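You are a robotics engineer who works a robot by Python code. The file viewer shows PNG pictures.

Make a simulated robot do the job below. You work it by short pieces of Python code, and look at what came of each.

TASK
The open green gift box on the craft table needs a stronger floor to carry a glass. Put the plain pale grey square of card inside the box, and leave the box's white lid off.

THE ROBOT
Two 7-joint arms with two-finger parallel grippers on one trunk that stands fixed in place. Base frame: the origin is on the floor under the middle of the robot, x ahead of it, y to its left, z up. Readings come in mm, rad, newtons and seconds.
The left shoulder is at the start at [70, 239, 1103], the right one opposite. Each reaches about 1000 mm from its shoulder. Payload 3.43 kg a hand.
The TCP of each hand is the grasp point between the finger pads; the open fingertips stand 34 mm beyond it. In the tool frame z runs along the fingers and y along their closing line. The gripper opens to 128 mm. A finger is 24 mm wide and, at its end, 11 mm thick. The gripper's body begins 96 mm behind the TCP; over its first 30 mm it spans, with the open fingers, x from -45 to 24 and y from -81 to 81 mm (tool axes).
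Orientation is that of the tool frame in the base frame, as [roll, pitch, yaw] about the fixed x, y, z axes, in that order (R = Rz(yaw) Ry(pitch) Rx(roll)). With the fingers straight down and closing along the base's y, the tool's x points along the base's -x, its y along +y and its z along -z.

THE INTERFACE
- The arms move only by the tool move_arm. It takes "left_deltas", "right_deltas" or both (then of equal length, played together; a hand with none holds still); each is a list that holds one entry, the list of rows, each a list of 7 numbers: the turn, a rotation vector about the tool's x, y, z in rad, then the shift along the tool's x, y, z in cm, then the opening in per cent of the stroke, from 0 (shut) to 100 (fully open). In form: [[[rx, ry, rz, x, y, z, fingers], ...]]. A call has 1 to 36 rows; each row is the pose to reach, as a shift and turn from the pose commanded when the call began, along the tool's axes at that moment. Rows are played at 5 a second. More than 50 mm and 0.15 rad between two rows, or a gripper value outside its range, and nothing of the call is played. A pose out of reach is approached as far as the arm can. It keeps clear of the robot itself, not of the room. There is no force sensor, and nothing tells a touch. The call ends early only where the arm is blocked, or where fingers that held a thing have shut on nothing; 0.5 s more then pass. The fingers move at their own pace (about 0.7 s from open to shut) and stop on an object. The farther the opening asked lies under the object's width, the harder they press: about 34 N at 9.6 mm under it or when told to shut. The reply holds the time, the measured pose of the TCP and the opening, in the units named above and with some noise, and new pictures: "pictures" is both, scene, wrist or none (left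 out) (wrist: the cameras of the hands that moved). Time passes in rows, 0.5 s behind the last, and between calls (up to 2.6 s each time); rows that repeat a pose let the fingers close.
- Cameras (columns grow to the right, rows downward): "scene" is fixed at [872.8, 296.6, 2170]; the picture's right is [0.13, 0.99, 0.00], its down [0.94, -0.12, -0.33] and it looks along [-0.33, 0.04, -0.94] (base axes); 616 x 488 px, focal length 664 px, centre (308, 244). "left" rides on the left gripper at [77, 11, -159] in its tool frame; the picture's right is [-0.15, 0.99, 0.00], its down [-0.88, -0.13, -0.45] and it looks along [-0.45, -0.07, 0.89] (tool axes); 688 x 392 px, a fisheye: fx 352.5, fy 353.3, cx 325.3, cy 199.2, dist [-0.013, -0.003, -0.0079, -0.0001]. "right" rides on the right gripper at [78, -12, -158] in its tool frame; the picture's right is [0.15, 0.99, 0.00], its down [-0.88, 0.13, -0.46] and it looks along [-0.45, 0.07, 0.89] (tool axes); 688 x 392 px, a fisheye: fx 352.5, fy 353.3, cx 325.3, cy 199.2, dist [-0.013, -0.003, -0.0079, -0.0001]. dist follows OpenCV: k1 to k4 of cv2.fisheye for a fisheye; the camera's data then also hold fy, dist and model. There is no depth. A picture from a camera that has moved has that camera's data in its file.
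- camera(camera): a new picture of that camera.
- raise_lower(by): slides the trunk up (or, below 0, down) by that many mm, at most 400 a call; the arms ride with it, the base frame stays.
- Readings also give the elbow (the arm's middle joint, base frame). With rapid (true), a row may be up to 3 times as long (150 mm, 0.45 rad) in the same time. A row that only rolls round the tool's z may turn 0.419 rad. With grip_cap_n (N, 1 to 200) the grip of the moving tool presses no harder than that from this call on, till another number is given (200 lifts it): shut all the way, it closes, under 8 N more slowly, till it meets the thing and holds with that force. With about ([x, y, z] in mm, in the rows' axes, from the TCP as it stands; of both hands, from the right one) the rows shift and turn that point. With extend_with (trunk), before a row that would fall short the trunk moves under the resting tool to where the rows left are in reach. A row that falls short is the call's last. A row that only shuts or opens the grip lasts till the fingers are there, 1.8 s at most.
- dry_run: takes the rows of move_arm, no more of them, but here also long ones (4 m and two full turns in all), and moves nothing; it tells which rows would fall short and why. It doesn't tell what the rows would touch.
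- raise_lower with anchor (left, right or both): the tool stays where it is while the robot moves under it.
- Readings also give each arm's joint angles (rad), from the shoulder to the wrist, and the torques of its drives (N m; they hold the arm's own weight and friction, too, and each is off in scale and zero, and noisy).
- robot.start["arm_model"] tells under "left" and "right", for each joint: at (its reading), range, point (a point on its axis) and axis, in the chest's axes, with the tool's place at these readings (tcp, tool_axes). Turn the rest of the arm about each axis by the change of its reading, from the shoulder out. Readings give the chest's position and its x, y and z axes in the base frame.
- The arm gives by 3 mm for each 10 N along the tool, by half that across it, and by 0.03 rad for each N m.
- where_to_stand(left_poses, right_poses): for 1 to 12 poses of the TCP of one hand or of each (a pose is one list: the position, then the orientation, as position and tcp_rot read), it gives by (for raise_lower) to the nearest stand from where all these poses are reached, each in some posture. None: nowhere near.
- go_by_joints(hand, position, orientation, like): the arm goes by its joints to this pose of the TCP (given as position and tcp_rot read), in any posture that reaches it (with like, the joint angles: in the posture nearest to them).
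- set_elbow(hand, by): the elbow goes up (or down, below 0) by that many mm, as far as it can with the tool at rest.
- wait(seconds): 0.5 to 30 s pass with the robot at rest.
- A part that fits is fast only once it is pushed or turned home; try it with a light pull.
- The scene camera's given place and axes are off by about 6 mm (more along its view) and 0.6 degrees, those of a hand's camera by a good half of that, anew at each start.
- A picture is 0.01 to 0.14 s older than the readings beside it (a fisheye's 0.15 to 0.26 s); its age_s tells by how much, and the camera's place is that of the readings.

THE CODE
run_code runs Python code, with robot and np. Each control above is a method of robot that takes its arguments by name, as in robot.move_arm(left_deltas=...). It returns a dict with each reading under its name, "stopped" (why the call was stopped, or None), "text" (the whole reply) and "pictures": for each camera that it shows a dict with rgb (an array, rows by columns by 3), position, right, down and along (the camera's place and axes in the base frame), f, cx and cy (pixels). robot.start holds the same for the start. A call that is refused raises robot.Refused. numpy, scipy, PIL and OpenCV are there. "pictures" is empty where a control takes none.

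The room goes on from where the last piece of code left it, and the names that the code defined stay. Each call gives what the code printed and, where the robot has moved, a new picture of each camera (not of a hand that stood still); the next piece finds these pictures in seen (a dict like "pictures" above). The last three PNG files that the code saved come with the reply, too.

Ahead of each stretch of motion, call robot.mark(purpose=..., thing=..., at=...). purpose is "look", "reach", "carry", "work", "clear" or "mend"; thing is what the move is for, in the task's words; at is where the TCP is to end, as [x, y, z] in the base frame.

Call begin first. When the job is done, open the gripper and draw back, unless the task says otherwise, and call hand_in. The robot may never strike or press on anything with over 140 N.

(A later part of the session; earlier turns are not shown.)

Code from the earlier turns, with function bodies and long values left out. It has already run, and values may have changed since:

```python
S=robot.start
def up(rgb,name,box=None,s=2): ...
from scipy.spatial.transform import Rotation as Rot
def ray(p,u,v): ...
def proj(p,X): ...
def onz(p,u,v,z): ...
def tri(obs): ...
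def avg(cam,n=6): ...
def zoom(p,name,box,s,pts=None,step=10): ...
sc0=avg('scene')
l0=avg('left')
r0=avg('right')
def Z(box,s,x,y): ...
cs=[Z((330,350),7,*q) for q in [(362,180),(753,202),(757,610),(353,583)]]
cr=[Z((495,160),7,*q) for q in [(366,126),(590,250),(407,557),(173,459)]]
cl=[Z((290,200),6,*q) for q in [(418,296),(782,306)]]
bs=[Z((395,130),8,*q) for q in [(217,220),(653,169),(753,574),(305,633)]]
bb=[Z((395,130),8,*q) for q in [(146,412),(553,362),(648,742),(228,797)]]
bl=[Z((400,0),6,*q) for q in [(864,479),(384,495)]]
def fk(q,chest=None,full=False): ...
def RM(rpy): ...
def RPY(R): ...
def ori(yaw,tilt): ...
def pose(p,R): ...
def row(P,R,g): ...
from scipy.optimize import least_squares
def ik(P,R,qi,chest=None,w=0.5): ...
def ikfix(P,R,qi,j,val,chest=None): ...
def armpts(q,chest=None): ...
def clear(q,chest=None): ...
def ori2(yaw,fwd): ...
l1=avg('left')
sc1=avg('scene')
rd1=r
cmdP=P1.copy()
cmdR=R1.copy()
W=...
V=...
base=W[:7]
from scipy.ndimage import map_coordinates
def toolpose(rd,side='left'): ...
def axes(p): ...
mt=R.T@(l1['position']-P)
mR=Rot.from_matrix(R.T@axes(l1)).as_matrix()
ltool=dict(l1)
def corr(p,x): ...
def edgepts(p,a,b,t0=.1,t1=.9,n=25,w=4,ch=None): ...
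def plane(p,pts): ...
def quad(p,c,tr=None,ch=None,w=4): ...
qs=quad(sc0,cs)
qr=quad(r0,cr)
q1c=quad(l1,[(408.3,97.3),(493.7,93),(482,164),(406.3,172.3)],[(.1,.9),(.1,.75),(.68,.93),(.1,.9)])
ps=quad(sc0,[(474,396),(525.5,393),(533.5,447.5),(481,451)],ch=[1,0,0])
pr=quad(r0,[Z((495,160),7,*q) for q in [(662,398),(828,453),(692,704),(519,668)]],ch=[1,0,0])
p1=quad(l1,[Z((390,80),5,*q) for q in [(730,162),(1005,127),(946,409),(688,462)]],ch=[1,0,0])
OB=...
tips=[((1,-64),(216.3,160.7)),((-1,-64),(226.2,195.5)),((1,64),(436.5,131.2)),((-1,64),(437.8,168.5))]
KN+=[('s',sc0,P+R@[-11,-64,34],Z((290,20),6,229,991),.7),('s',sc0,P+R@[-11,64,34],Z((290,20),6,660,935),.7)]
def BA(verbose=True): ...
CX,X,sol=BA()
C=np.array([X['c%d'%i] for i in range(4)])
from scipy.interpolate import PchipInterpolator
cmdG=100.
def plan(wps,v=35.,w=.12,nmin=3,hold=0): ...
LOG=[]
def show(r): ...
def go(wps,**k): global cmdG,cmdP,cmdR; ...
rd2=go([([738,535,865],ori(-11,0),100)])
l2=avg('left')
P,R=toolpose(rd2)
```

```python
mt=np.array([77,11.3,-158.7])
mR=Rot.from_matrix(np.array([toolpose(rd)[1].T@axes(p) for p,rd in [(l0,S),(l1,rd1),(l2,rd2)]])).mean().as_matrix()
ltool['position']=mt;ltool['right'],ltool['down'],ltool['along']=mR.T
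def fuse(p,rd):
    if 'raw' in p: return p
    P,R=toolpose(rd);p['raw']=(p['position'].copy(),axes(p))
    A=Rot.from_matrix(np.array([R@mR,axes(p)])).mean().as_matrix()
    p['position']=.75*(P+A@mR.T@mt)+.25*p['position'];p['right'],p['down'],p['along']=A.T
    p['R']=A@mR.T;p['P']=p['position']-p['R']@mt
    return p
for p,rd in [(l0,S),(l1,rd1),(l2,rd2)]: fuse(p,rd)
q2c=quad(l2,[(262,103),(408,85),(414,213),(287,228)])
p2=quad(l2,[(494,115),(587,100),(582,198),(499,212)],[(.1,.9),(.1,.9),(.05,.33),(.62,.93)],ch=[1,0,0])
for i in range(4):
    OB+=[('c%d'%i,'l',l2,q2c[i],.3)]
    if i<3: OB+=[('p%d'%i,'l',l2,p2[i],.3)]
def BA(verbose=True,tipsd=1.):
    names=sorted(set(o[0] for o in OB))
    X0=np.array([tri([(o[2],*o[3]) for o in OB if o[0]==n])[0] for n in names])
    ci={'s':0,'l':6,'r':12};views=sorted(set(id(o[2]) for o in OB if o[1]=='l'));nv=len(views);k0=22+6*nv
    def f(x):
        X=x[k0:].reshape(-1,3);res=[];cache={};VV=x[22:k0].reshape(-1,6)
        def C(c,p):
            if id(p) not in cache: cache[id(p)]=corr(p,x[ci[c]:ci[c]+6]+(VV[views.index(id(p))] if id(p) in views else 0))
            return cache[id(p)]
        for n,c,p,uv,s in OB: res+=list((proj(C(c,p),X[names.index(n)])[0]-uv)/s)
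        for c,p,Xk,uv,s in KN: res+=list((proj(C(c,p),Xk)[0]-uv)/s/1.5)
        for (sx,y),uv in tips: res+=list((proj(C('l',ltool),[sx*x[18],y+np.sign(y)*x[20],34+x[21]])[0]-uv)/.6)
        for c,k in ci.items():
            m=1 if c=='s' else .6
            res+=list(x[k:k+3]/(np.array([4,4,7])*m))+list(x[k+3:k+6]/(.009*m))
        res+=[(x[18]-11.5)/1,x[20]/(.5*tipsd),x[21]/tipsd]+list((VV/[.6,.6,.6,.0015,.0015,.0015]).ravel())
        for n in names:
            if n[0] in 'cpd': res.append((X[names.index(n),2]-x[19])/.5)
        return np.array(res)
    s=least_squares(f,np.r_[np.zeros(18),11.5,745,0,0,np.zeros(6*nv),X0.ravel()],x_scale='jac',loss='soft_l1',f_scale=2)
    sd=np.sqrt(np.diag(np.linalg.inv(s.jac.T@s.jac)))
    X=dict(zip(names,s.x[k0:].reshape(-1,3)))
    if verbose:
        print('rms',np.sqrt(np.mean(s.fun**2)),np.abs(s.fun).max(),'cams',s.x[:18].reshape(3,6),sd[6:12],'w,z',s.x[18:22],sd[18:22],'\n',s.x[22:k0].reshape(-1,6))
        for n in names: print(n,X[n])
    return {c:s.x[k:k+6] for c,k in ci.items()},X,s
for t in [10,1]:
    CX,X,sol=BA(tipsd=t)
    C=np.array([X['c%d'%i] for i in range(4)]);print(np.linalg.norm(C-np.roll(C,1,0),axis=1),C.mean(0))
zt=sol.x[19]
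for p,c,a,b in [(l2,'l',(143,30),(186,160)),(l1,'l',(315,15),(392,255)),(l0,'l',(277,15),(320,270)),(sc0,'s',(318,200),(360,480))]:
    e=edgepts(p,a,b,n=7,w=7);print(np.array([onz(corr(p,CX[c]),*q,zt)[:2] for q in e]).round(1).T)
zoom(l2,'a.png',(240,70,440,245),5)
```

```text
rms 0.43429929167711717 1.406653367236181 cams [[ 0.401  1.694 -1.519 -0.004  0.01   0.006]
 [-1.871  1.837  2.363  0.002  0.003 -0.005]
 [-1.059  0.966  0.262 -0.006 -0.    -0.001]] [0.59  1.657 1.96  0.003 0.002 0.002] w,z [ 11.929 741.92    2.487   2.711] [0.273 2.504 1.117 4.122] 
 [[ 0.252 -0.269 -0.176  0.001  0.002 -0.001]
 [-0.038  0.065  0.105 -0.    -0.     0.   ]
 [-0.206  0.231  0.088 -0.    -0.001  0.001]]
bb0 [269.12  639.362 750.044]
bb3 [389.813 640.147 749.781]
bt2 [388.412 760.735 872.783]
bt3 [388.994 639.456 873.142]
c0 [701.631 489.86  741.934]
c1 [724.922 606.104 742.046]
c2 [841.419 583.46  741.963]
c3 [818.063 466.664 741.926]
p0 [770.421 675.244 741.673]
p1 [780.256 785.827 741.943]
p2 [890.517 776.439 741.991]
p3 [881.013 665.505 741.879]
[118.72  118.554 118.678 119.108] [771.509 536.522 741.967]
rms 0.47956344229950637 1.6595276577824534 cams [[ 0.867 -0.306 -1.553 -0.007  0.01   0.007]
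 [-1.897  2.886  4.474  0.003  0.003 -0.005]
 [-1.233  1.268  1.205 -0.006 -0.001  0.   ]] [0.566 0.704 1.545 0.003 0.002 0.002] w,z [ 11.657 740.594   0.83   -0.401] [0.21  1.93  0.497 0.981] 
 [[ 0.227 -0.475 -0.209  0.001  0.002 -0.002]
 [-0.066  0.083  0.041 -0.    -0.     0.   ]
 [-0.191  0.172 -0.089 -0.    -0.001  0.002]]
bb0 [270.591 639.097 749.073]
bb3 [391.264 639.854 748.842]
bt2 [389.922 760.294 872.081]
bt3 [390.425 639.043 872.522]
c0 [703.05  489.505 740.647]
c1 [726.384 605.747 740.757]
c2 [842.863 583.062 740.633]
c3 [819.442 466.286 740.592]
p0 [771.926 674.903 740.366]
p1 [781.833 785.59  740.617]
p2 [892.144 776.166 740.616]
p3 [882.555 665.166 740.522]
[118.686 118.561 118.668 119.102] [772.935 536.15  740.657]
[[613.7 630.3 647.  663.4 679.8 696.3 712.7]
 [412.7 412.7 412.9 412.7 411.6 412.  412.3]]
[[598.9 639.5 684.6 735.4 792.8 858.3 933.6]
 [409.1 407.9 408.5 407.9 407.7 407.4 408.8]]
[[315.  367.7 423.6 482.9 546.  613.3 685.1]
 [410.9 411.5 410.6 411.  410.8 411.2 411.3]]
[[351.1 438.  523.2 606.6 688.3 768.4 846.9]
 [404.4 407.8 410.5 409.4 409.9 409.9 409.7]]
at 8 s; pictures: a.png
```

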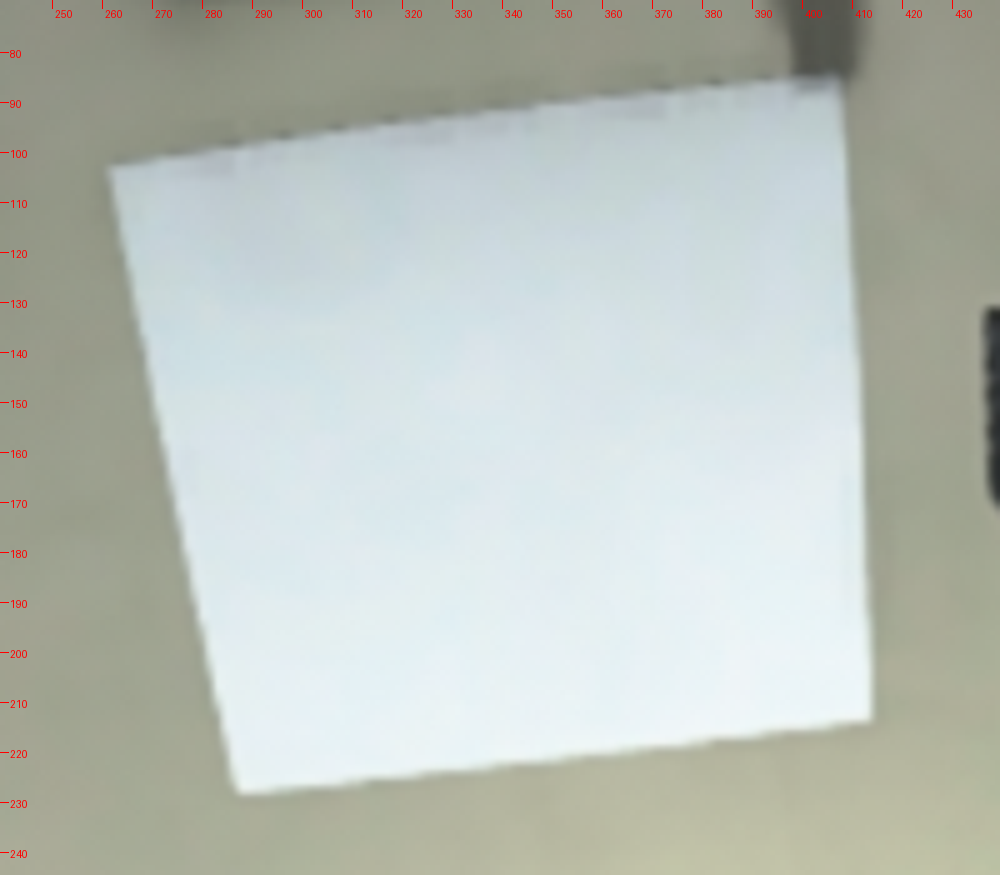

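```python
robot.mark(purpose='reach',thing='plain pale grey square of card',at=[743,557,781])
rd3=go([([743,557,781],ori(-11,0),16)],v=20)
l3=fuse(avg('left'),rd3)
zoom(l3,'a.png',(190,80,470,300),4)
```

```text
6 rows
stopped None t 9.6 P [743.  557.6 779.3] err [ 0.   0.6 -1.7] rot err [0.001 0.002 0.003] gap 20.5 
 q [1.374, 0.73, -1.337, 0.677, 1.398, -1.517, -0.253] 
 tau [24.67, 5.38, 6.67, -0.42, 0.18, 0.17, -0.12] elbow [408.6, 501.4, 1042.2] chest [5.2, 3.0, 1102.9]
at 10 s; pictures: scene, left, a.png
```

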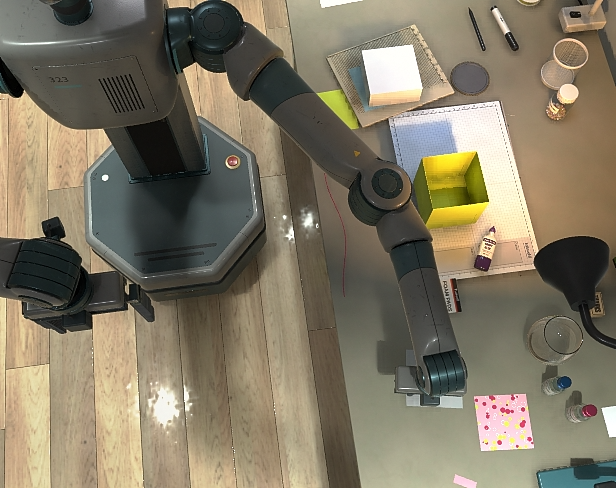

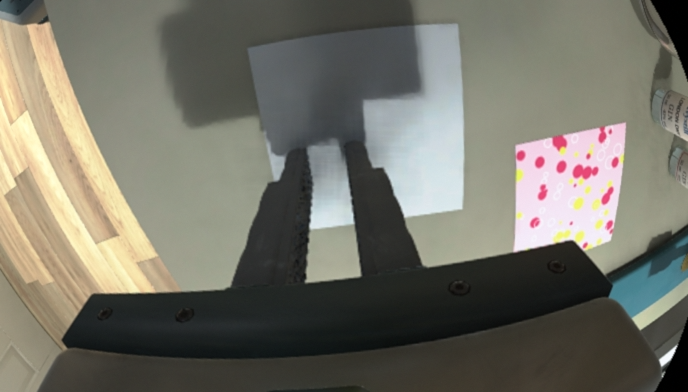

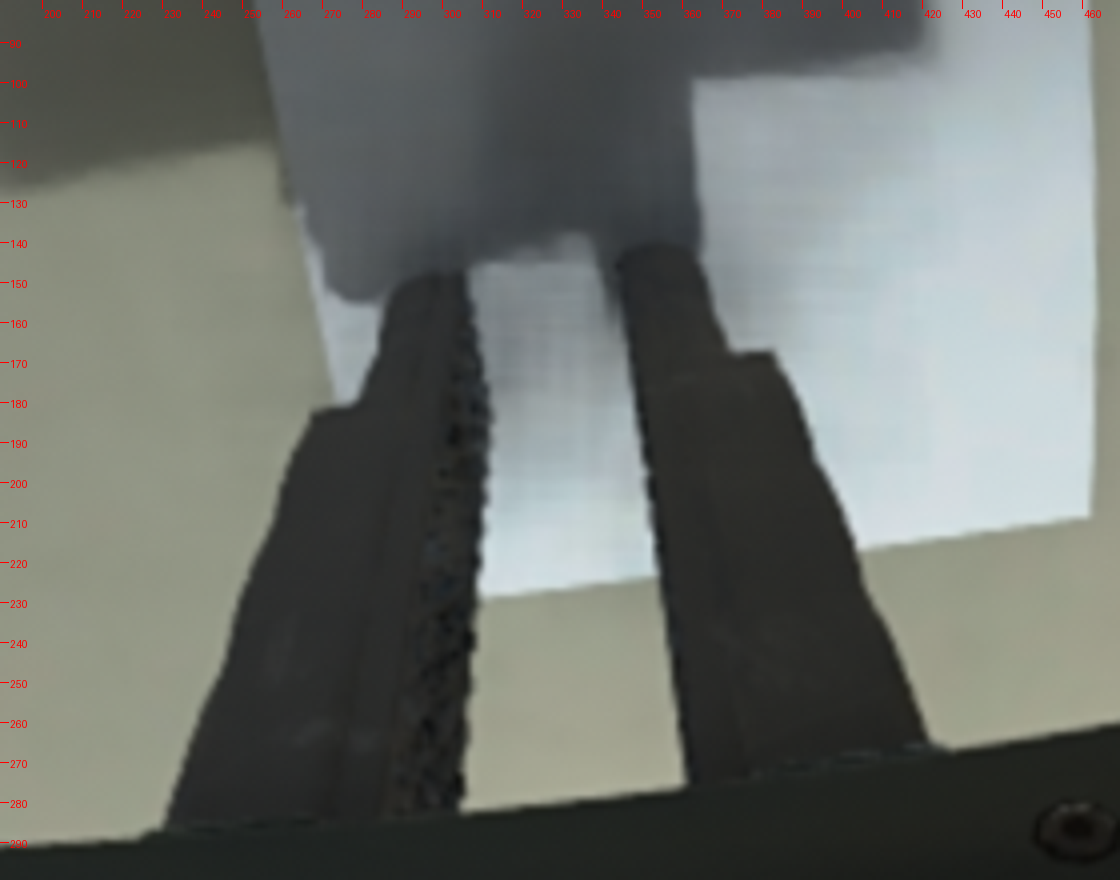

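```python
sc3=avg('scene');r3=avg('right')
C=np.array([X['c%d'%i] for i in range(4)]);PK=np.array([X['p%d'%i] for i in range(4)])
zoom(sc3,'a.png',(350,320,550,470),5,proj(corr(sc3,CX['s']),np.r_[C,PK]))
zoom(r3,'b.png',(490,130,670,290),6,proj(corr(r3,CX['r']),np.r_[C,PK]))
zoom(l3,'c.png',(120,0,688,330),2.2,proj(corr(l3,CX['l']),np.r_[C,PK]),step=50)
for uv in [(248,48),(458,23),(462,209)]: print(onz(corr(l3,CX['l']),*uv,741))
```

```text
[665.677 537.975 741.   ]
[686.849 653.546 741.   ]
[803.127 631.461 741.   ]
at 10 s; pictures: a.png, b.png, c.png
```

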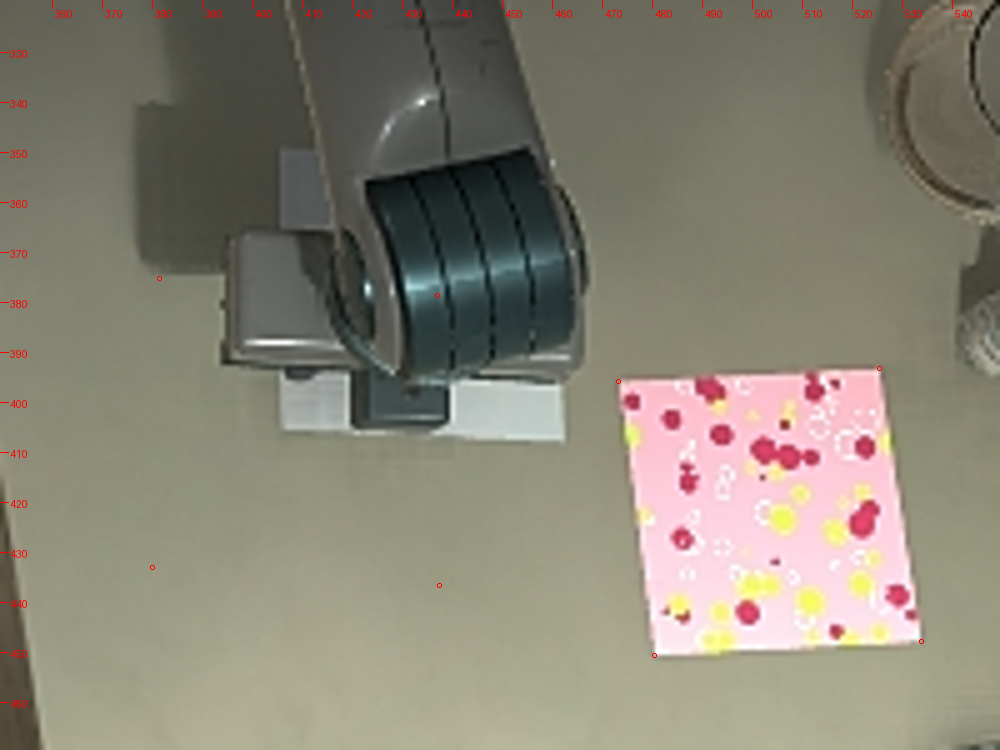

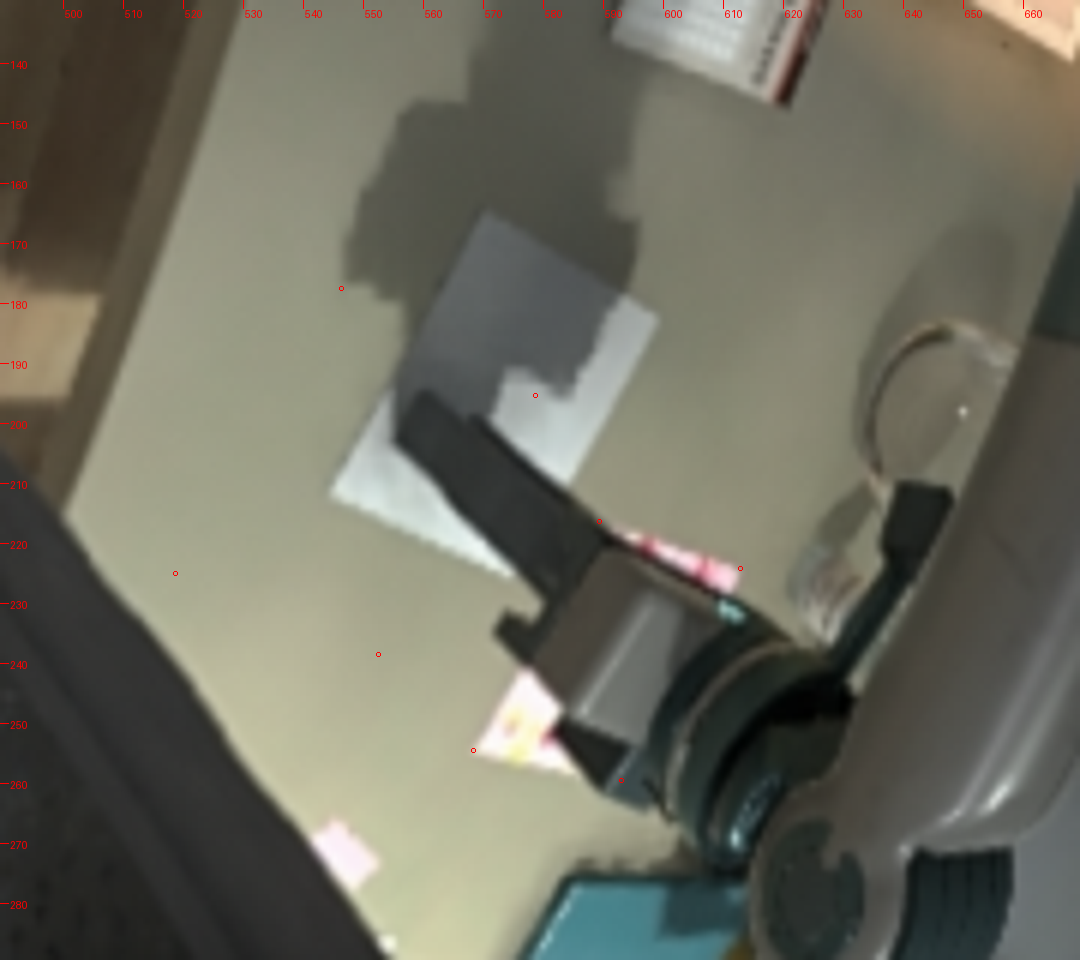

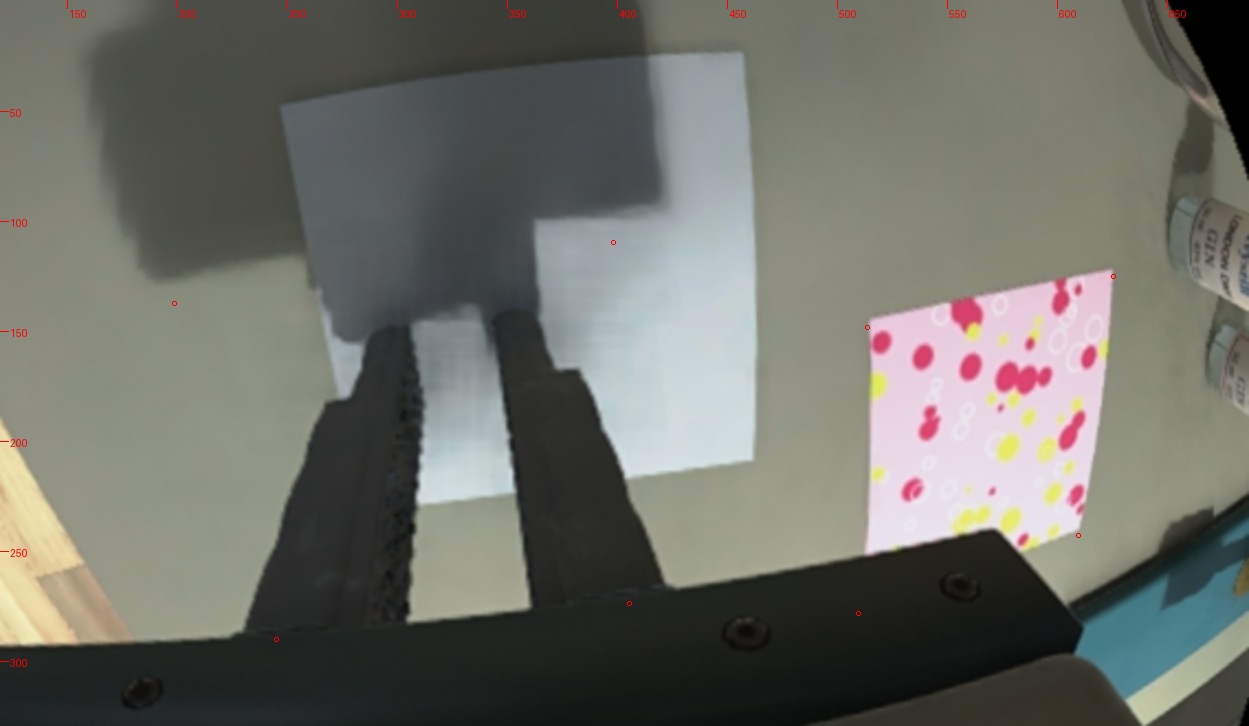

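```python
q3c=quad(l3,[(247,47),(457.5,23),(462,209),(283,232)],[(.05,.7),(.1,.9),(.05,.85),(.5,.95)],ch=[-.5,-.5,1.3])
p3=quad(l3,[(514.5,144),(625,122),(609.5,240),(512,265)],[(.1,.9),(.1,.9),(.04,.2),(.25,.93)],ch=[1,0,0])
print(q3c,p3)
for i in range(3): OB+=[('p%d'%i,'l',l3,p3[i],.4)]
OB+=[('d0','l',l3,q3c[0],.5),('d1','l',l3,q3c[1],.5),('d2','l',l3,q3c[2],.5),('d3','l',l3,q3c[3],1)]
OB+=[('d0','r',r3,Z((490,130),6,485,208),.6),('d1','r',r3,Z((490,130),6,660,316),.6),('d3','r',r3,Z((490,130),6,329,495),.6)]
OB+=[('d0','s',sc3,Z((350,320),5,281,149),.5),('d2','s',sc3,Z((350,320),5,565,442),.5),('d3','s',sc3,Z((350,320),5,281,429),.5)]
tips+=[((1,-10.25),(306,145.8)),((-1,-10.25),(312.5,182))]
CX,X,sol=BA(tipsd=2)
Dd=np.array([X['d%d'%i] for i in range(4)]);print(np.linalg.norm(Dd-np.roll(Dd,1,0),axis=1),Dd.mean(0),np.degrees(np.arctan2(*(Dd[2]+Dd[3]-Dd[0]-Dd[1])[[1,0]])))
```

```text
[[246.76   47.638]
 [457.107  22.987]
 [462.248 208.583]
 [286.006 232.044]] [[514.656 144.835]
 [625.377 121.971]
 [610.373 240.003]
 [511.681 274.83 ]]
rms 1.9555538217863235 11.547516294732077 cams [[ 1.895 -0.499 -1.465 -0.007  0.009  0.006]
 [-2.026  3.437  3.751  0.002  0.003 -0.003]
 [-1.109  1.869  2.215 -0.007  0.    -0.   ]] [0.531 0.893 1.562 0.003 0.002 0.002] w,z [ 11.574 743.304   0.659  -1.707] [0.201 2.027 0.327 1.749] 
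 [[ 0.423 -0.099  0.35   0.     0.     0.01 ]
 [ 0.277 -0.426 -0.222  0.001  0.002 -0.003]
 [-0.18   0.041  0.171 -0.    -0.001 -0.   ]
 [-0.478  0.185 -0.702 -0.    -0.001  0.   ]]
bb0 [272.105 637.503 751.61 ]
bb3 [392.18  638.852 751.097]
bt2 [390.708 758.706 874.791]
bt3 [391.188 638.248 874.254]
c0 [703.12  489.249 743.098]
c1 [726.364 605.096 743.346]
c2 [842.587 582.494 743.178]
c3 [819.267 466.031 743.038]
d0 [665.516 539.289 743.602]
d1 [688.159 653.498 743.333]
d2 [803.141 631.315 743.571]
d3 [778.571 518.328 744.052]
p0 [771.534 674.526 742.941]
p1 [781.595 784.254 743.261]
p2 [891.614 775.103 743.193]
p3 [882.25  664.31  743.171]
[114.983 116.431 117.103 115.629] [733.847 585.608 743.639] -10.713489883444648
at 10 s; pictures: none, as the robot has not moved
```

```python
for i,o in enumerate(OB):
    e=sol.fun[2*i:2*i+2]*o[4]
    if np.abs(e).max()>.7: print(i,o[0],o[1],np.round(o[3],1),e)
print(sol.fun[2*len(OB):2*len(OB)+20])
for p,qq in [(l3,q3c),(l3,p3),(l2,q2c),(l2,p2)]:
    Q=np.array([onz(corr(p,CX['l']),*uv,742) for uv in qq]);print(Q[:,:2].T,np.linalg.norm(Q-np.roll(Q,1,0),axis=1))
pts=np.vstack([edgepts(l3,q3c[i],q3c[(i+1)%4],*t,ch=[-.5,-.5,1.3]) for i,t in enumerate([(.05,.7),(.1,.9),(.05,.85),(.5,.95)])]+[q3c,p3])
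zoom(l3,'a.png',(230,0,640,290),3,pts,step=50)
```

```text
37 p0 l [492.5 115.2] [ 0.708 -0.413]
43 p0 l [514.7 144.8] [-0.815  1.269]
49 d3 l [286. 232.] [ 1.652 -2.463]
50 d0 r [570.3 164.2] [-1.111  1.072]
51 d1 r [599.5 182.2] [-1.662  1.244]
53 d0 s [405.7 349.3] [-4.178  5.089]
54 d2 s [462.5 407.9] [-5.774  5.721]
55 d3 s [405.7 405.3] [-4.2    3.884]
[ 0.296 -0.214 -0.165 -0.166  0.7   -0.661 -0.013 -0.145  0.751 -0.027
  0.365 -0.105  0.052 -1.089 -0.578 -1.552 -0.254  1.379 -0.356  2.607]
[[665.581 687.255 803.448 781.441]
 [537.346 652.87  631.425 515.494]] [117.902 117.54  118.156 118.001]
[[769.913 779.554 889.521 879.98 ]
 [675.273 784.477 776.181 666.656]] [110.404 109.629 110.279 109.94 ]
[[703.548 726.782 843.111 819.704]
 [489.985 605.963 583.316 466.756]] [118.456 118.283 118.513 118.888]
[[772.091 782.048 892.235 883.621]
 [674.616 785.812 776.601 668.552]] [111.694 111.641 110.571 108.392]
at 10 s; pictures: a.png
```

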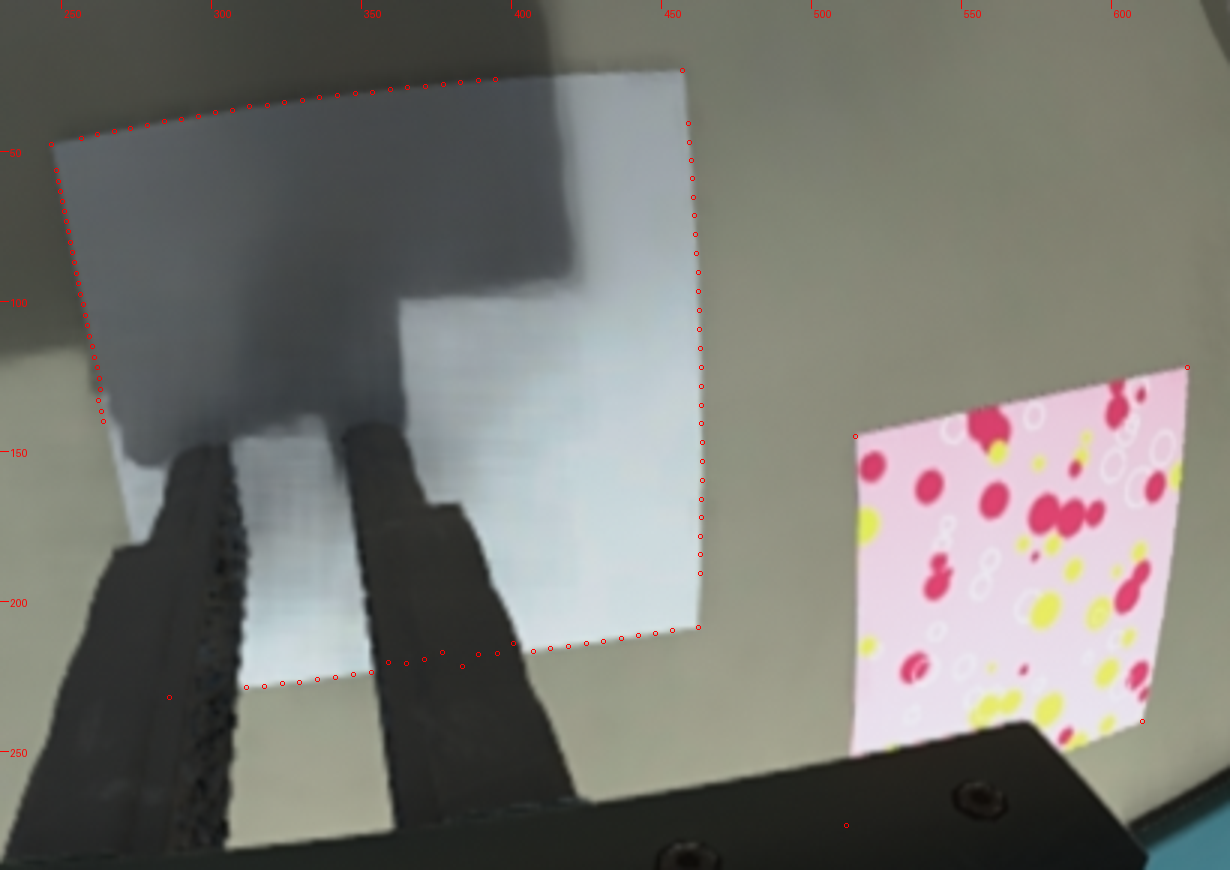

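```python
OB=[o for o in OB if o[0][0]!='d']
rd4=robot.wait(seconds=1.0);show(rd4)
l4=fuse(avg('left'),rd4);sc4=avg('scene');r4=avg('right')
up(l4['rgb'],'a.png',None,2)
zoom(r4,'b.png',(490,100,688,290),5)
```

```text
stopped None t 10.7 P [743.1 557.6 779.4] err [ 0.1  0.6 -1.6] rot err [0.002 0.002 0.003] gap 20.5 
 q [1.374, 0.73, -1.337, 0.679, 1.398, -1.517, -0.251] 
 tau [25.53, 5.33, 6.6, -0.73, 0.28, -0.04, -0.19] elbow [405.7, 500.6, 1045.0] chest [5.2, 2.9, 1102.9]
at 11 s; pictures: scene, a.png, b.png
```

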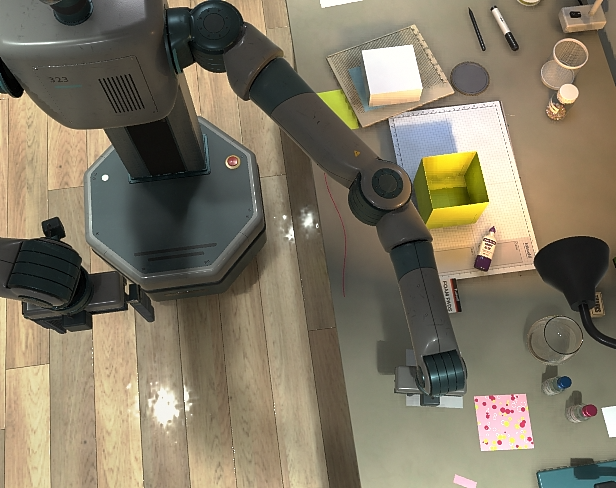

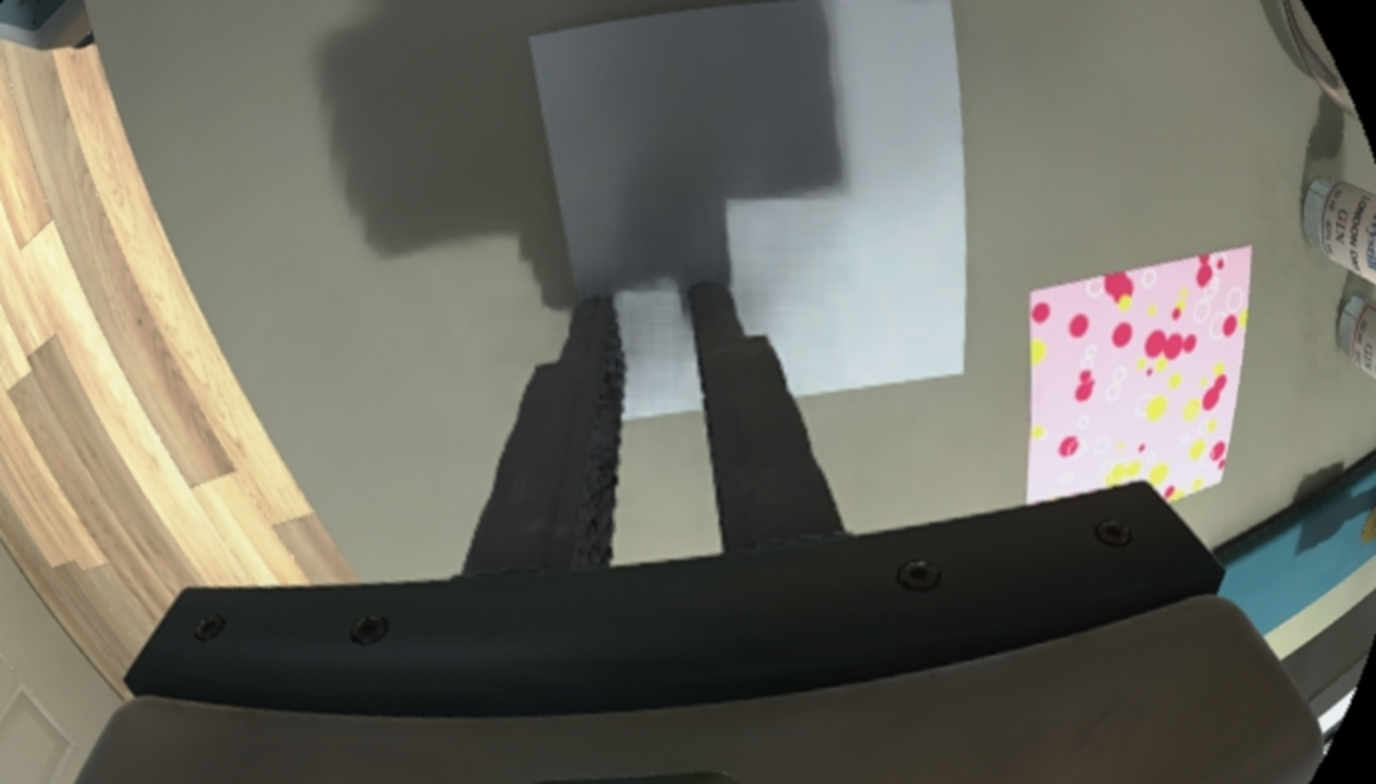

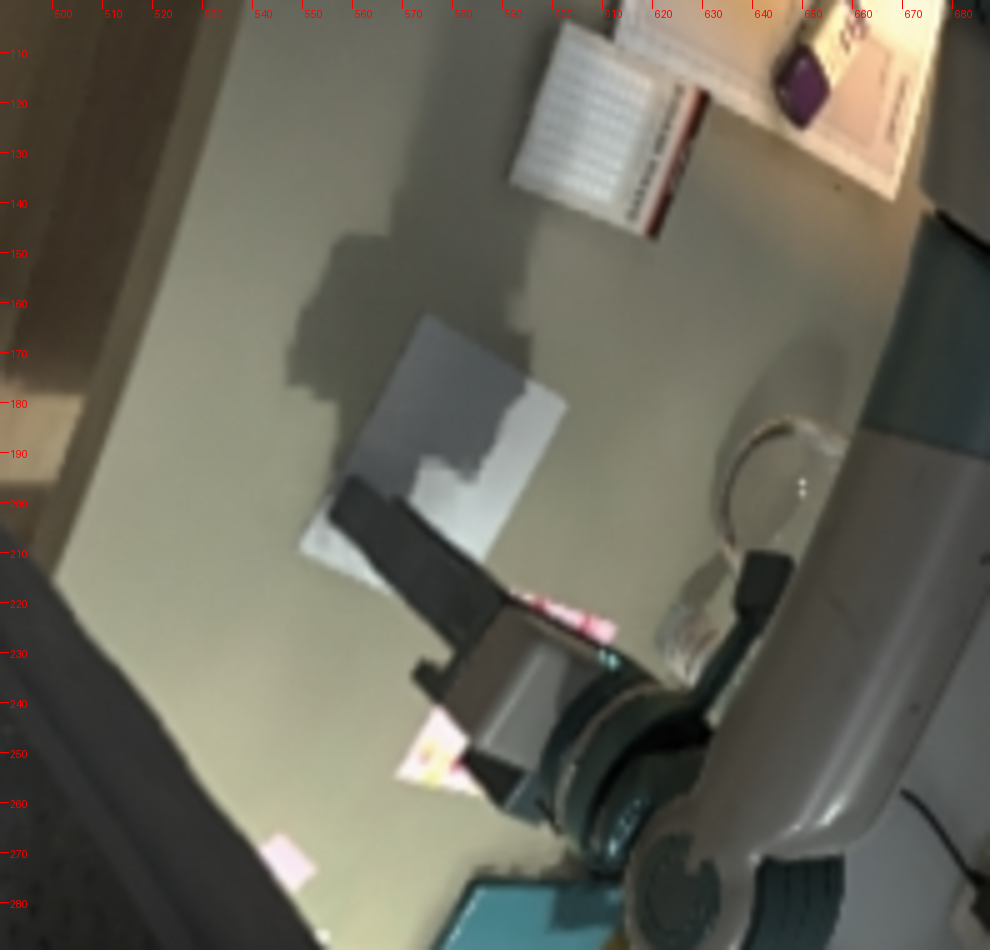

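```python
OB=[o for o in OB if o[2] is not l3]
q4c=quad(l4,[(264.5,19),(475,-3),(481,186),(296,211)],[(.05,.55),(.1,.9),(.05,.42),(.5,.95)])
p4=quad(l4,p3,[(.1,.9),(.1,.9),(.04,.2),(.25,.93)],ch=[1,0,0])
for i in range(3): OB+=[('p%d'%i,'l',l4,p4[i],.4)]
OB+=[('d0','l',l4,q4c[0],.4),('d1','l',l4,q4c[1],.5),('d2','l',l4,q4c[2],.4),('d3','l',l4,q4c[3],1)]
OB+=[('d0','r',r4,Z((490,100),5,426,312),.7),('d1','r',r4,Z((490,100),5,569,404),.7),('d3','r',r4,Z((490,100),5,298,549),.7)]
OB+=[('d0','s',sc3,Z((350,320),5,281,149),.5),('d2','s',sc3,Z((350,320),5,565,442),.5),('d3','s',sc3,Z((350,320),5,281,429),.5)]
CX,X,sol=BA(tipsd=2)
Dd=np.array([X['d%d'%i] for i in range(4)]);print(np.linalg.norm(Dd-np.roll(Dd,1,0),axis=1),Dd.mean(0),np.degrees(np.arctan2(*(Dd[2]+Dd[3]-Dd[0]-Dd[1])[[1,0]])))
print(np.abs(sc4['rgb']-sc3['rgb'])[396:415,400:470].max())
```

```text
rms 0.5259553622779269 2.6061360554279154 cams [[ 0.784  0.149 -0.905 -0.006  0.01   0.006]
 [-2.073  3.972  4.236  0.005  0.004 -0.005]
 [-1.283  1.362  1.357 -0.006 -0.    -0.001]] [0.512 0.877 1.549 0.003 0.002 0.002] w,z [ 11.556 741.063   0.612  -1.479] [0.194 1.96  0.324 1.72 ] 
 [[ 0.006  0.64   0.135 -0.001 -0.     0.001]
 [ 0.238 -0.563 -0.201  0.001  0.002 -0.002]
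 [-0.129  0.068  0.019 -0.    -0.     0.   ]
 [-0.145 -0.296 -0.202  0.    -0.001  0.001]]
bb0 [270.12  639.122 749.015]
bb3 [390.956 639.87  749.099]
bt2 [389.78  759.966 873.09 ]
bt3 [390.301 638.935 873.   ]
c0 [702.739 489.617 741.107]
c1 [725.967 605.88  741.217]
c2 [842.319 583.287 741.084]
c3 [819.018 466.578 741.014]
d0 [654.693 551.542 741.123]
d1 [674.421 668.549 741.124]
d2 [792.616 647.162 741.041]
d3 [771.123 530.171 741.111]
p0 [771.455 675.165 740.862]
p1 [781.209 785.725 741.02 ]
p2 [891.403 776.399 741.086]
p3 [881.915 665.387 740.962]
[118.375 118.658 120.114 118.949] [723.213 599.356 741.1  ] -10.32818899879296
51.666666666666664
at 11 s; pictures: none, as the robot has not moved
```

```python
robot.mark(purpose='reach',thing='plain pale grey square of card',at=[704,615,773])
rd5=go([([728,579,789],ori(-10.7,0),16),([705,613,786],ori(-10.3,0),16),([704,615,773],ori(-10.3,0),16)],v=14)
l5=fuse(avg('left'),rd5)
zoom(l5,'a.png',(170,60,470,300),4)
```

```text
8 rows
stopped None t 12.6 P [705.1 615.1 775.7] err [1.1 0.1 2.7] rot err [ 0.002 -0.003  0.   ] gap 20.5 
 q [1.351, 0.848, -1.353, 0.735, 1.433, -1.492, -0.304] 
 tau [19.24, 6.49, 5.26, -0.92, 0.39, -0.37, -0.19] elbow [371.4, 542.2, 1044.7] chest [4.5, 2.1, 1103.9]
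at 13 s; pictures: scene, left, a.png
```

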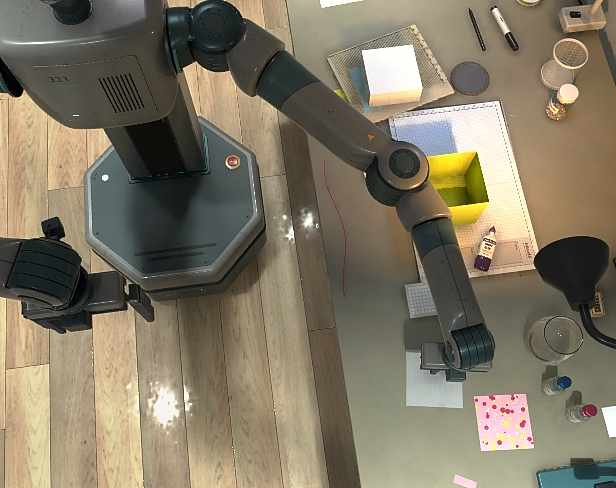

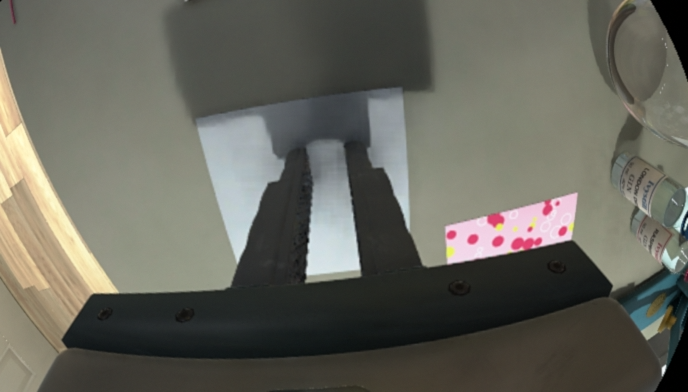

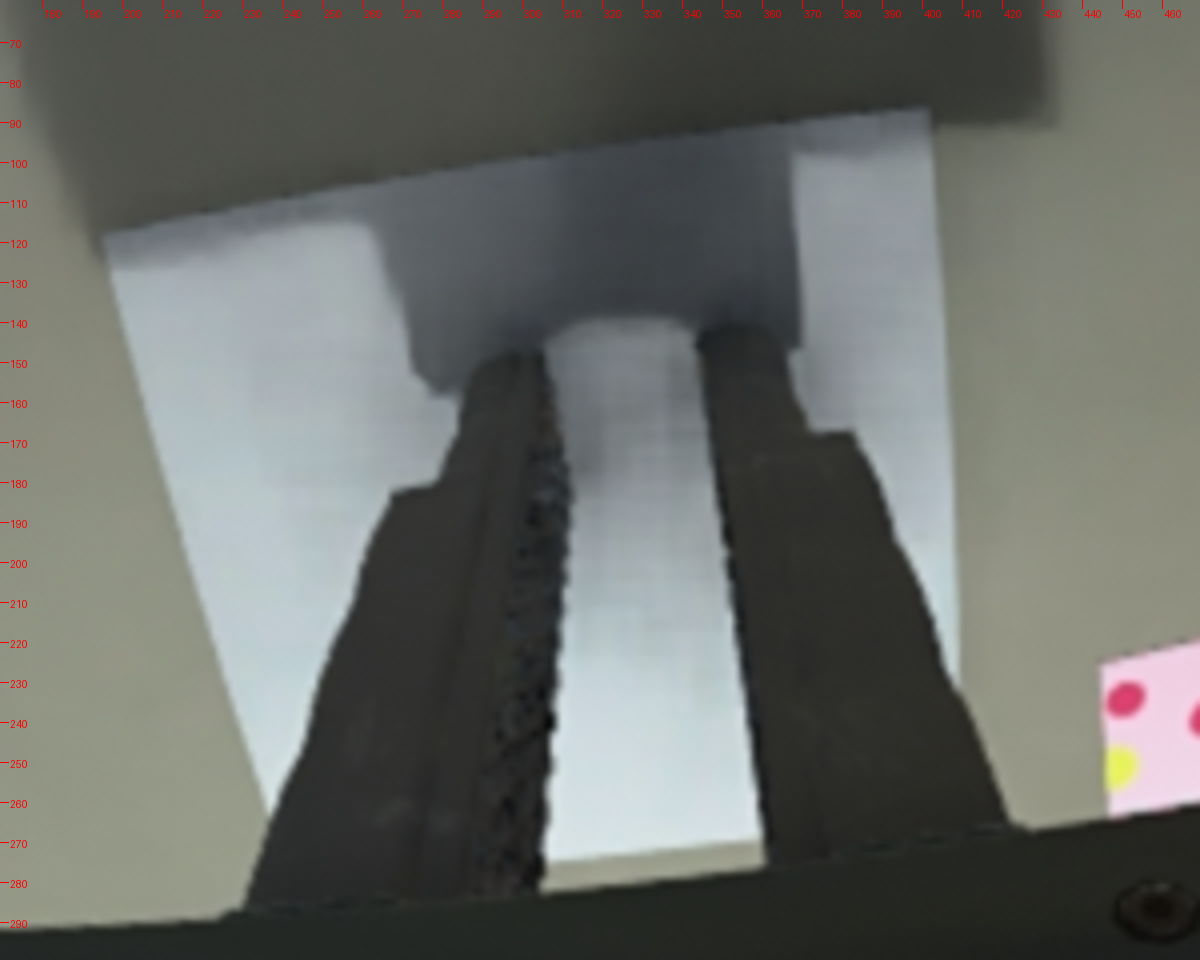

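```python
robot.mark(purpose='work',thing='plain pale grey square of card',at=[729,446,773])
rd6=go([([729,446,773.3],ori(-18,0),16)],v=16)
l6=fuse(avg('left'),rd6);sc6=avg('scene');r6=avg('right')
zoom(r6,'b.png',(420,110,620,270),5)
```

```text
14 rows
stopped None t 15.9 P [730.  447.2 776.4] err [1.  1.2 3.1] rot err [0.003 0.001 0.001] gap 20.0 
 q [1.34, 0.763, -1.367, 1.075, 1.4, -1.527, -0.016] 
 tau [20.41, 1.6, 7.05, -0.36, 0.92, 0.66, -0.22] elbow [394.7, 512.2, 1034.7] chest [4.2, 2.0, 1103.8]
at 16 s; pictures: scene, left, b.png
```

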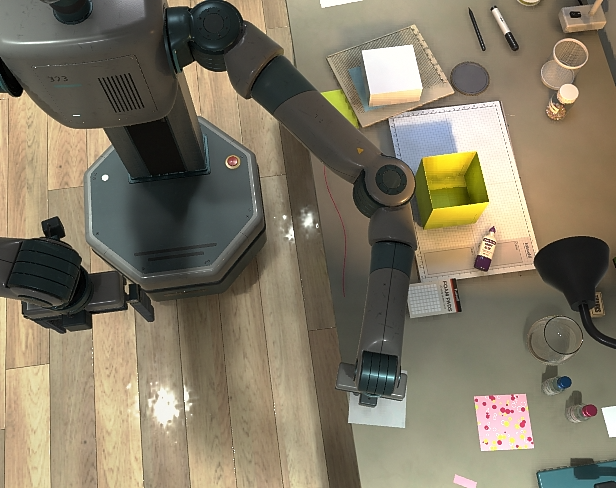

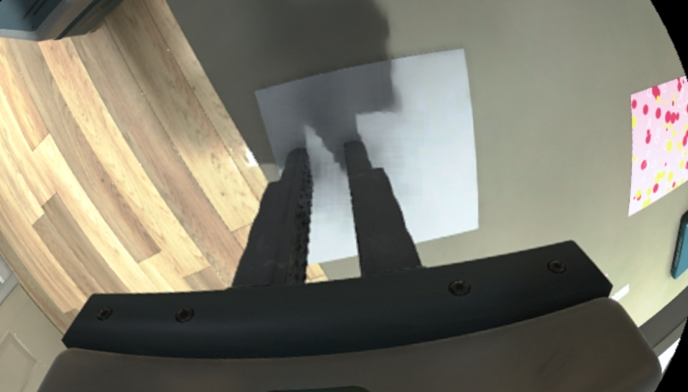

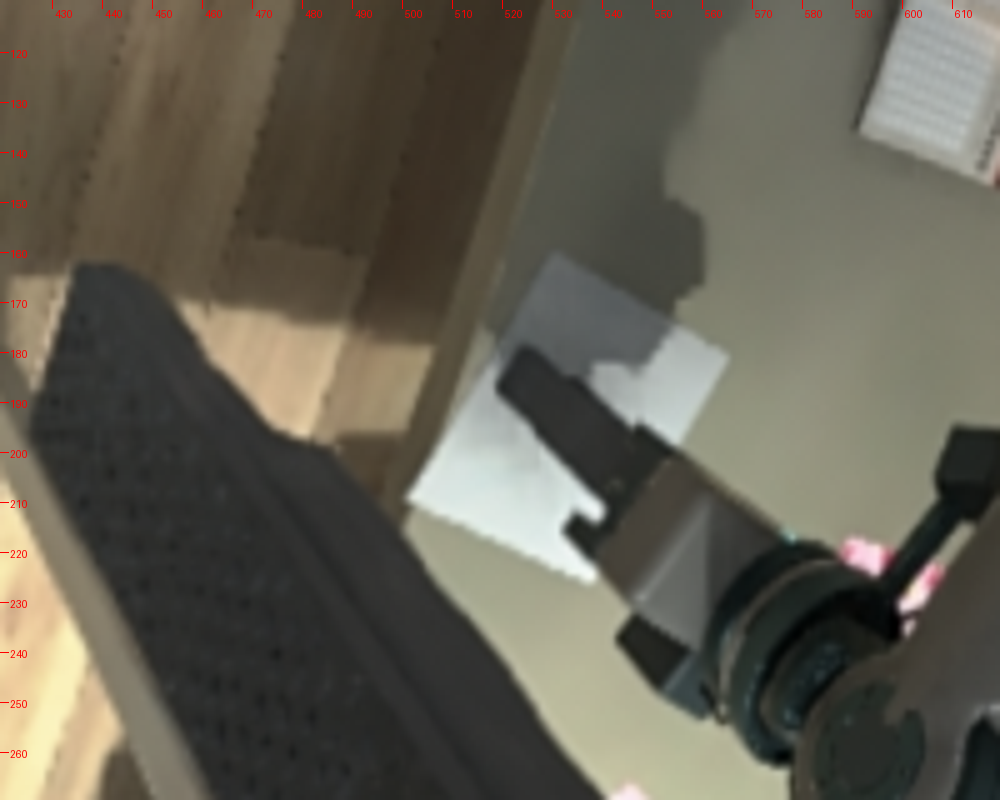

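```python
ZT=742.
def cardpose(p,c,qq,z=None):
    Q=np.array([onz(corr(p,CX[c]),*uv,ZT if z is None else z) for uv in qq])
    u=Q[2]+Q[3]-Q[0]-Q[1];v=Q[1]+Q[2]-Q[0]-Q[3]
    print(Q[:,:2].T,'sides',np.linalg.norm(Q-np.roll(Q,1,0),axis=1),'centre',Q.mean(0),'yaw',np.degrees(np.arctan2(u[1],u[0])),np.degrees(np.arctan2(-v[0],v[1])))
    return Q
q6=quad(l6,[(255,91),(464,48),(479,226),(305,265)],[(.7,.95),(.1,.9),(.05,.35),(.55,.95)])
Q6=cardpose(l6,'l',q6)
e=edgepts(l6,(170,8),(248,150),n=7,w=7);print(np.array([onz(corr(l6,CX['l']),*q,ZT-.5)[:2] for q in e]).round(1).T)
zoom(l6,'a.png',(220,30,500,300),4,q6)
```

```text
[[673.607 700.679 816.663 789.884]
 [429.803 545.543 519.504 403.309]] sides [119.257 118.864 118.87  119.241] centre [745.208 474.54  742.   ] yaw -12.744784356873618 -13.07143301589757
[[616.2 629.2 642.2 655.  667.8 680.5 693.1]
 [409.7 409.9 409.9 409.8 409.8 409.7 409.8]]
at 16 s; pictures: a.png
```

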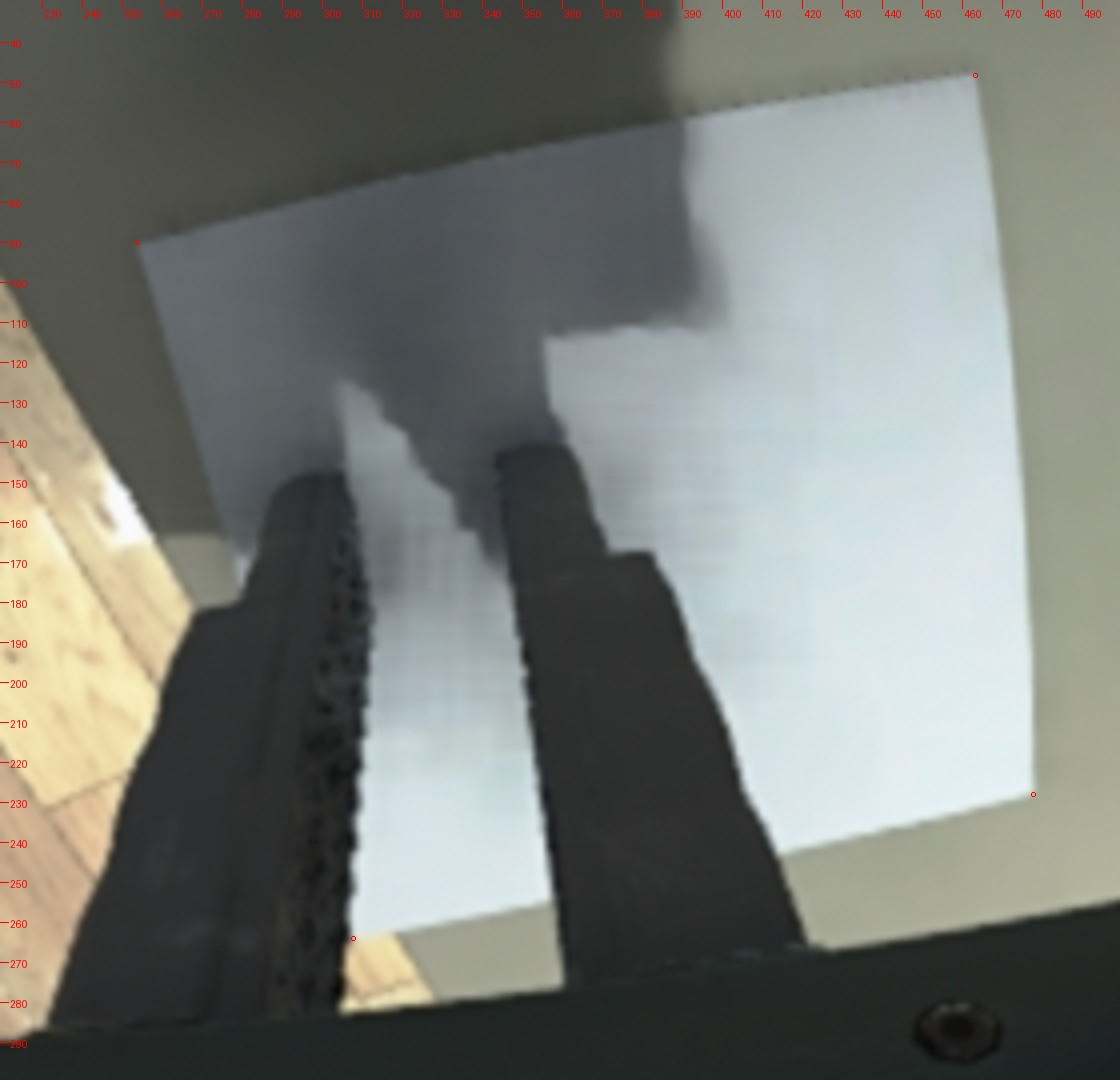

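```python
robot.mark(purpose='work',thing='plain pale grey square of card',at=[738,448,773])
def multi(segs):
    """several eased stretches played in one call"""
    global cmdP,cmdR,cmdG
    P0,R0,G0=cmdP.copy(),cmdR.copy(),cmdG;ab=[]
    for wps,k in segs:
        for a in plan(wps,**k): ab.append((cmdP+cmdR@np.array(a[3:6])*10,cmdR@Rot.from_rotvec(a[:3]).as_matrix(),a[6]))
        cmdP=np.array(wps[-1][0],float);cmdR=wps[-1][1];cmdG=wps[-1][2]
    end=(cmdP,cmdR,cmdG);cmdP,cmdR,cmdG=P0,R0,G0
    rows=[row(*a) for a in ab];assert len(rows)<=36,len(rows)
    t=robot.dry_run(left_deltas=[rows])['text'];assert 'every row' in t,t
    r=robot.move_arm(left_deltas=[rows]);cmdP,cmdR,cmdG=end
    print(len(rows),'rows');show(r);LOG.append((cmdP.copy(),cmdR.copy(),r));return r
rd7=multi([([([730,449,789],ori(-18,0),16),([740,497,789],ori(-15,0),16),([741,501,773.3],ori(-15,0),16)],dict(v=14)),([([738,448,773.3],ori(-20,0),16)],dict(v=9))])
l7=fuse(avg('left'),rd7);sc7=avg('scene');r7=avg('right')
zoom(r7,'b.png',(420,110,620,270),5)
```

```text
16 rows
stopped None t 19.6 P [737.5 446.9 774.6] err [-0.5 -1.1  1.3] rot err [ 0.004 -0.003  0.001] gap 20.0 
 q [1.36, 0.744, -1.391, 1.03, 1.414, -1.517, -0.072] 
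 tau [21.26, 2.38, 7.93, -0.7, 0.66, 0.06, -0.18] elbow [401.4, 502.6, 1037.3] chest [4.4, 1.5, 1101.7]
at 20 s; pictures: scene, left, b.png
```

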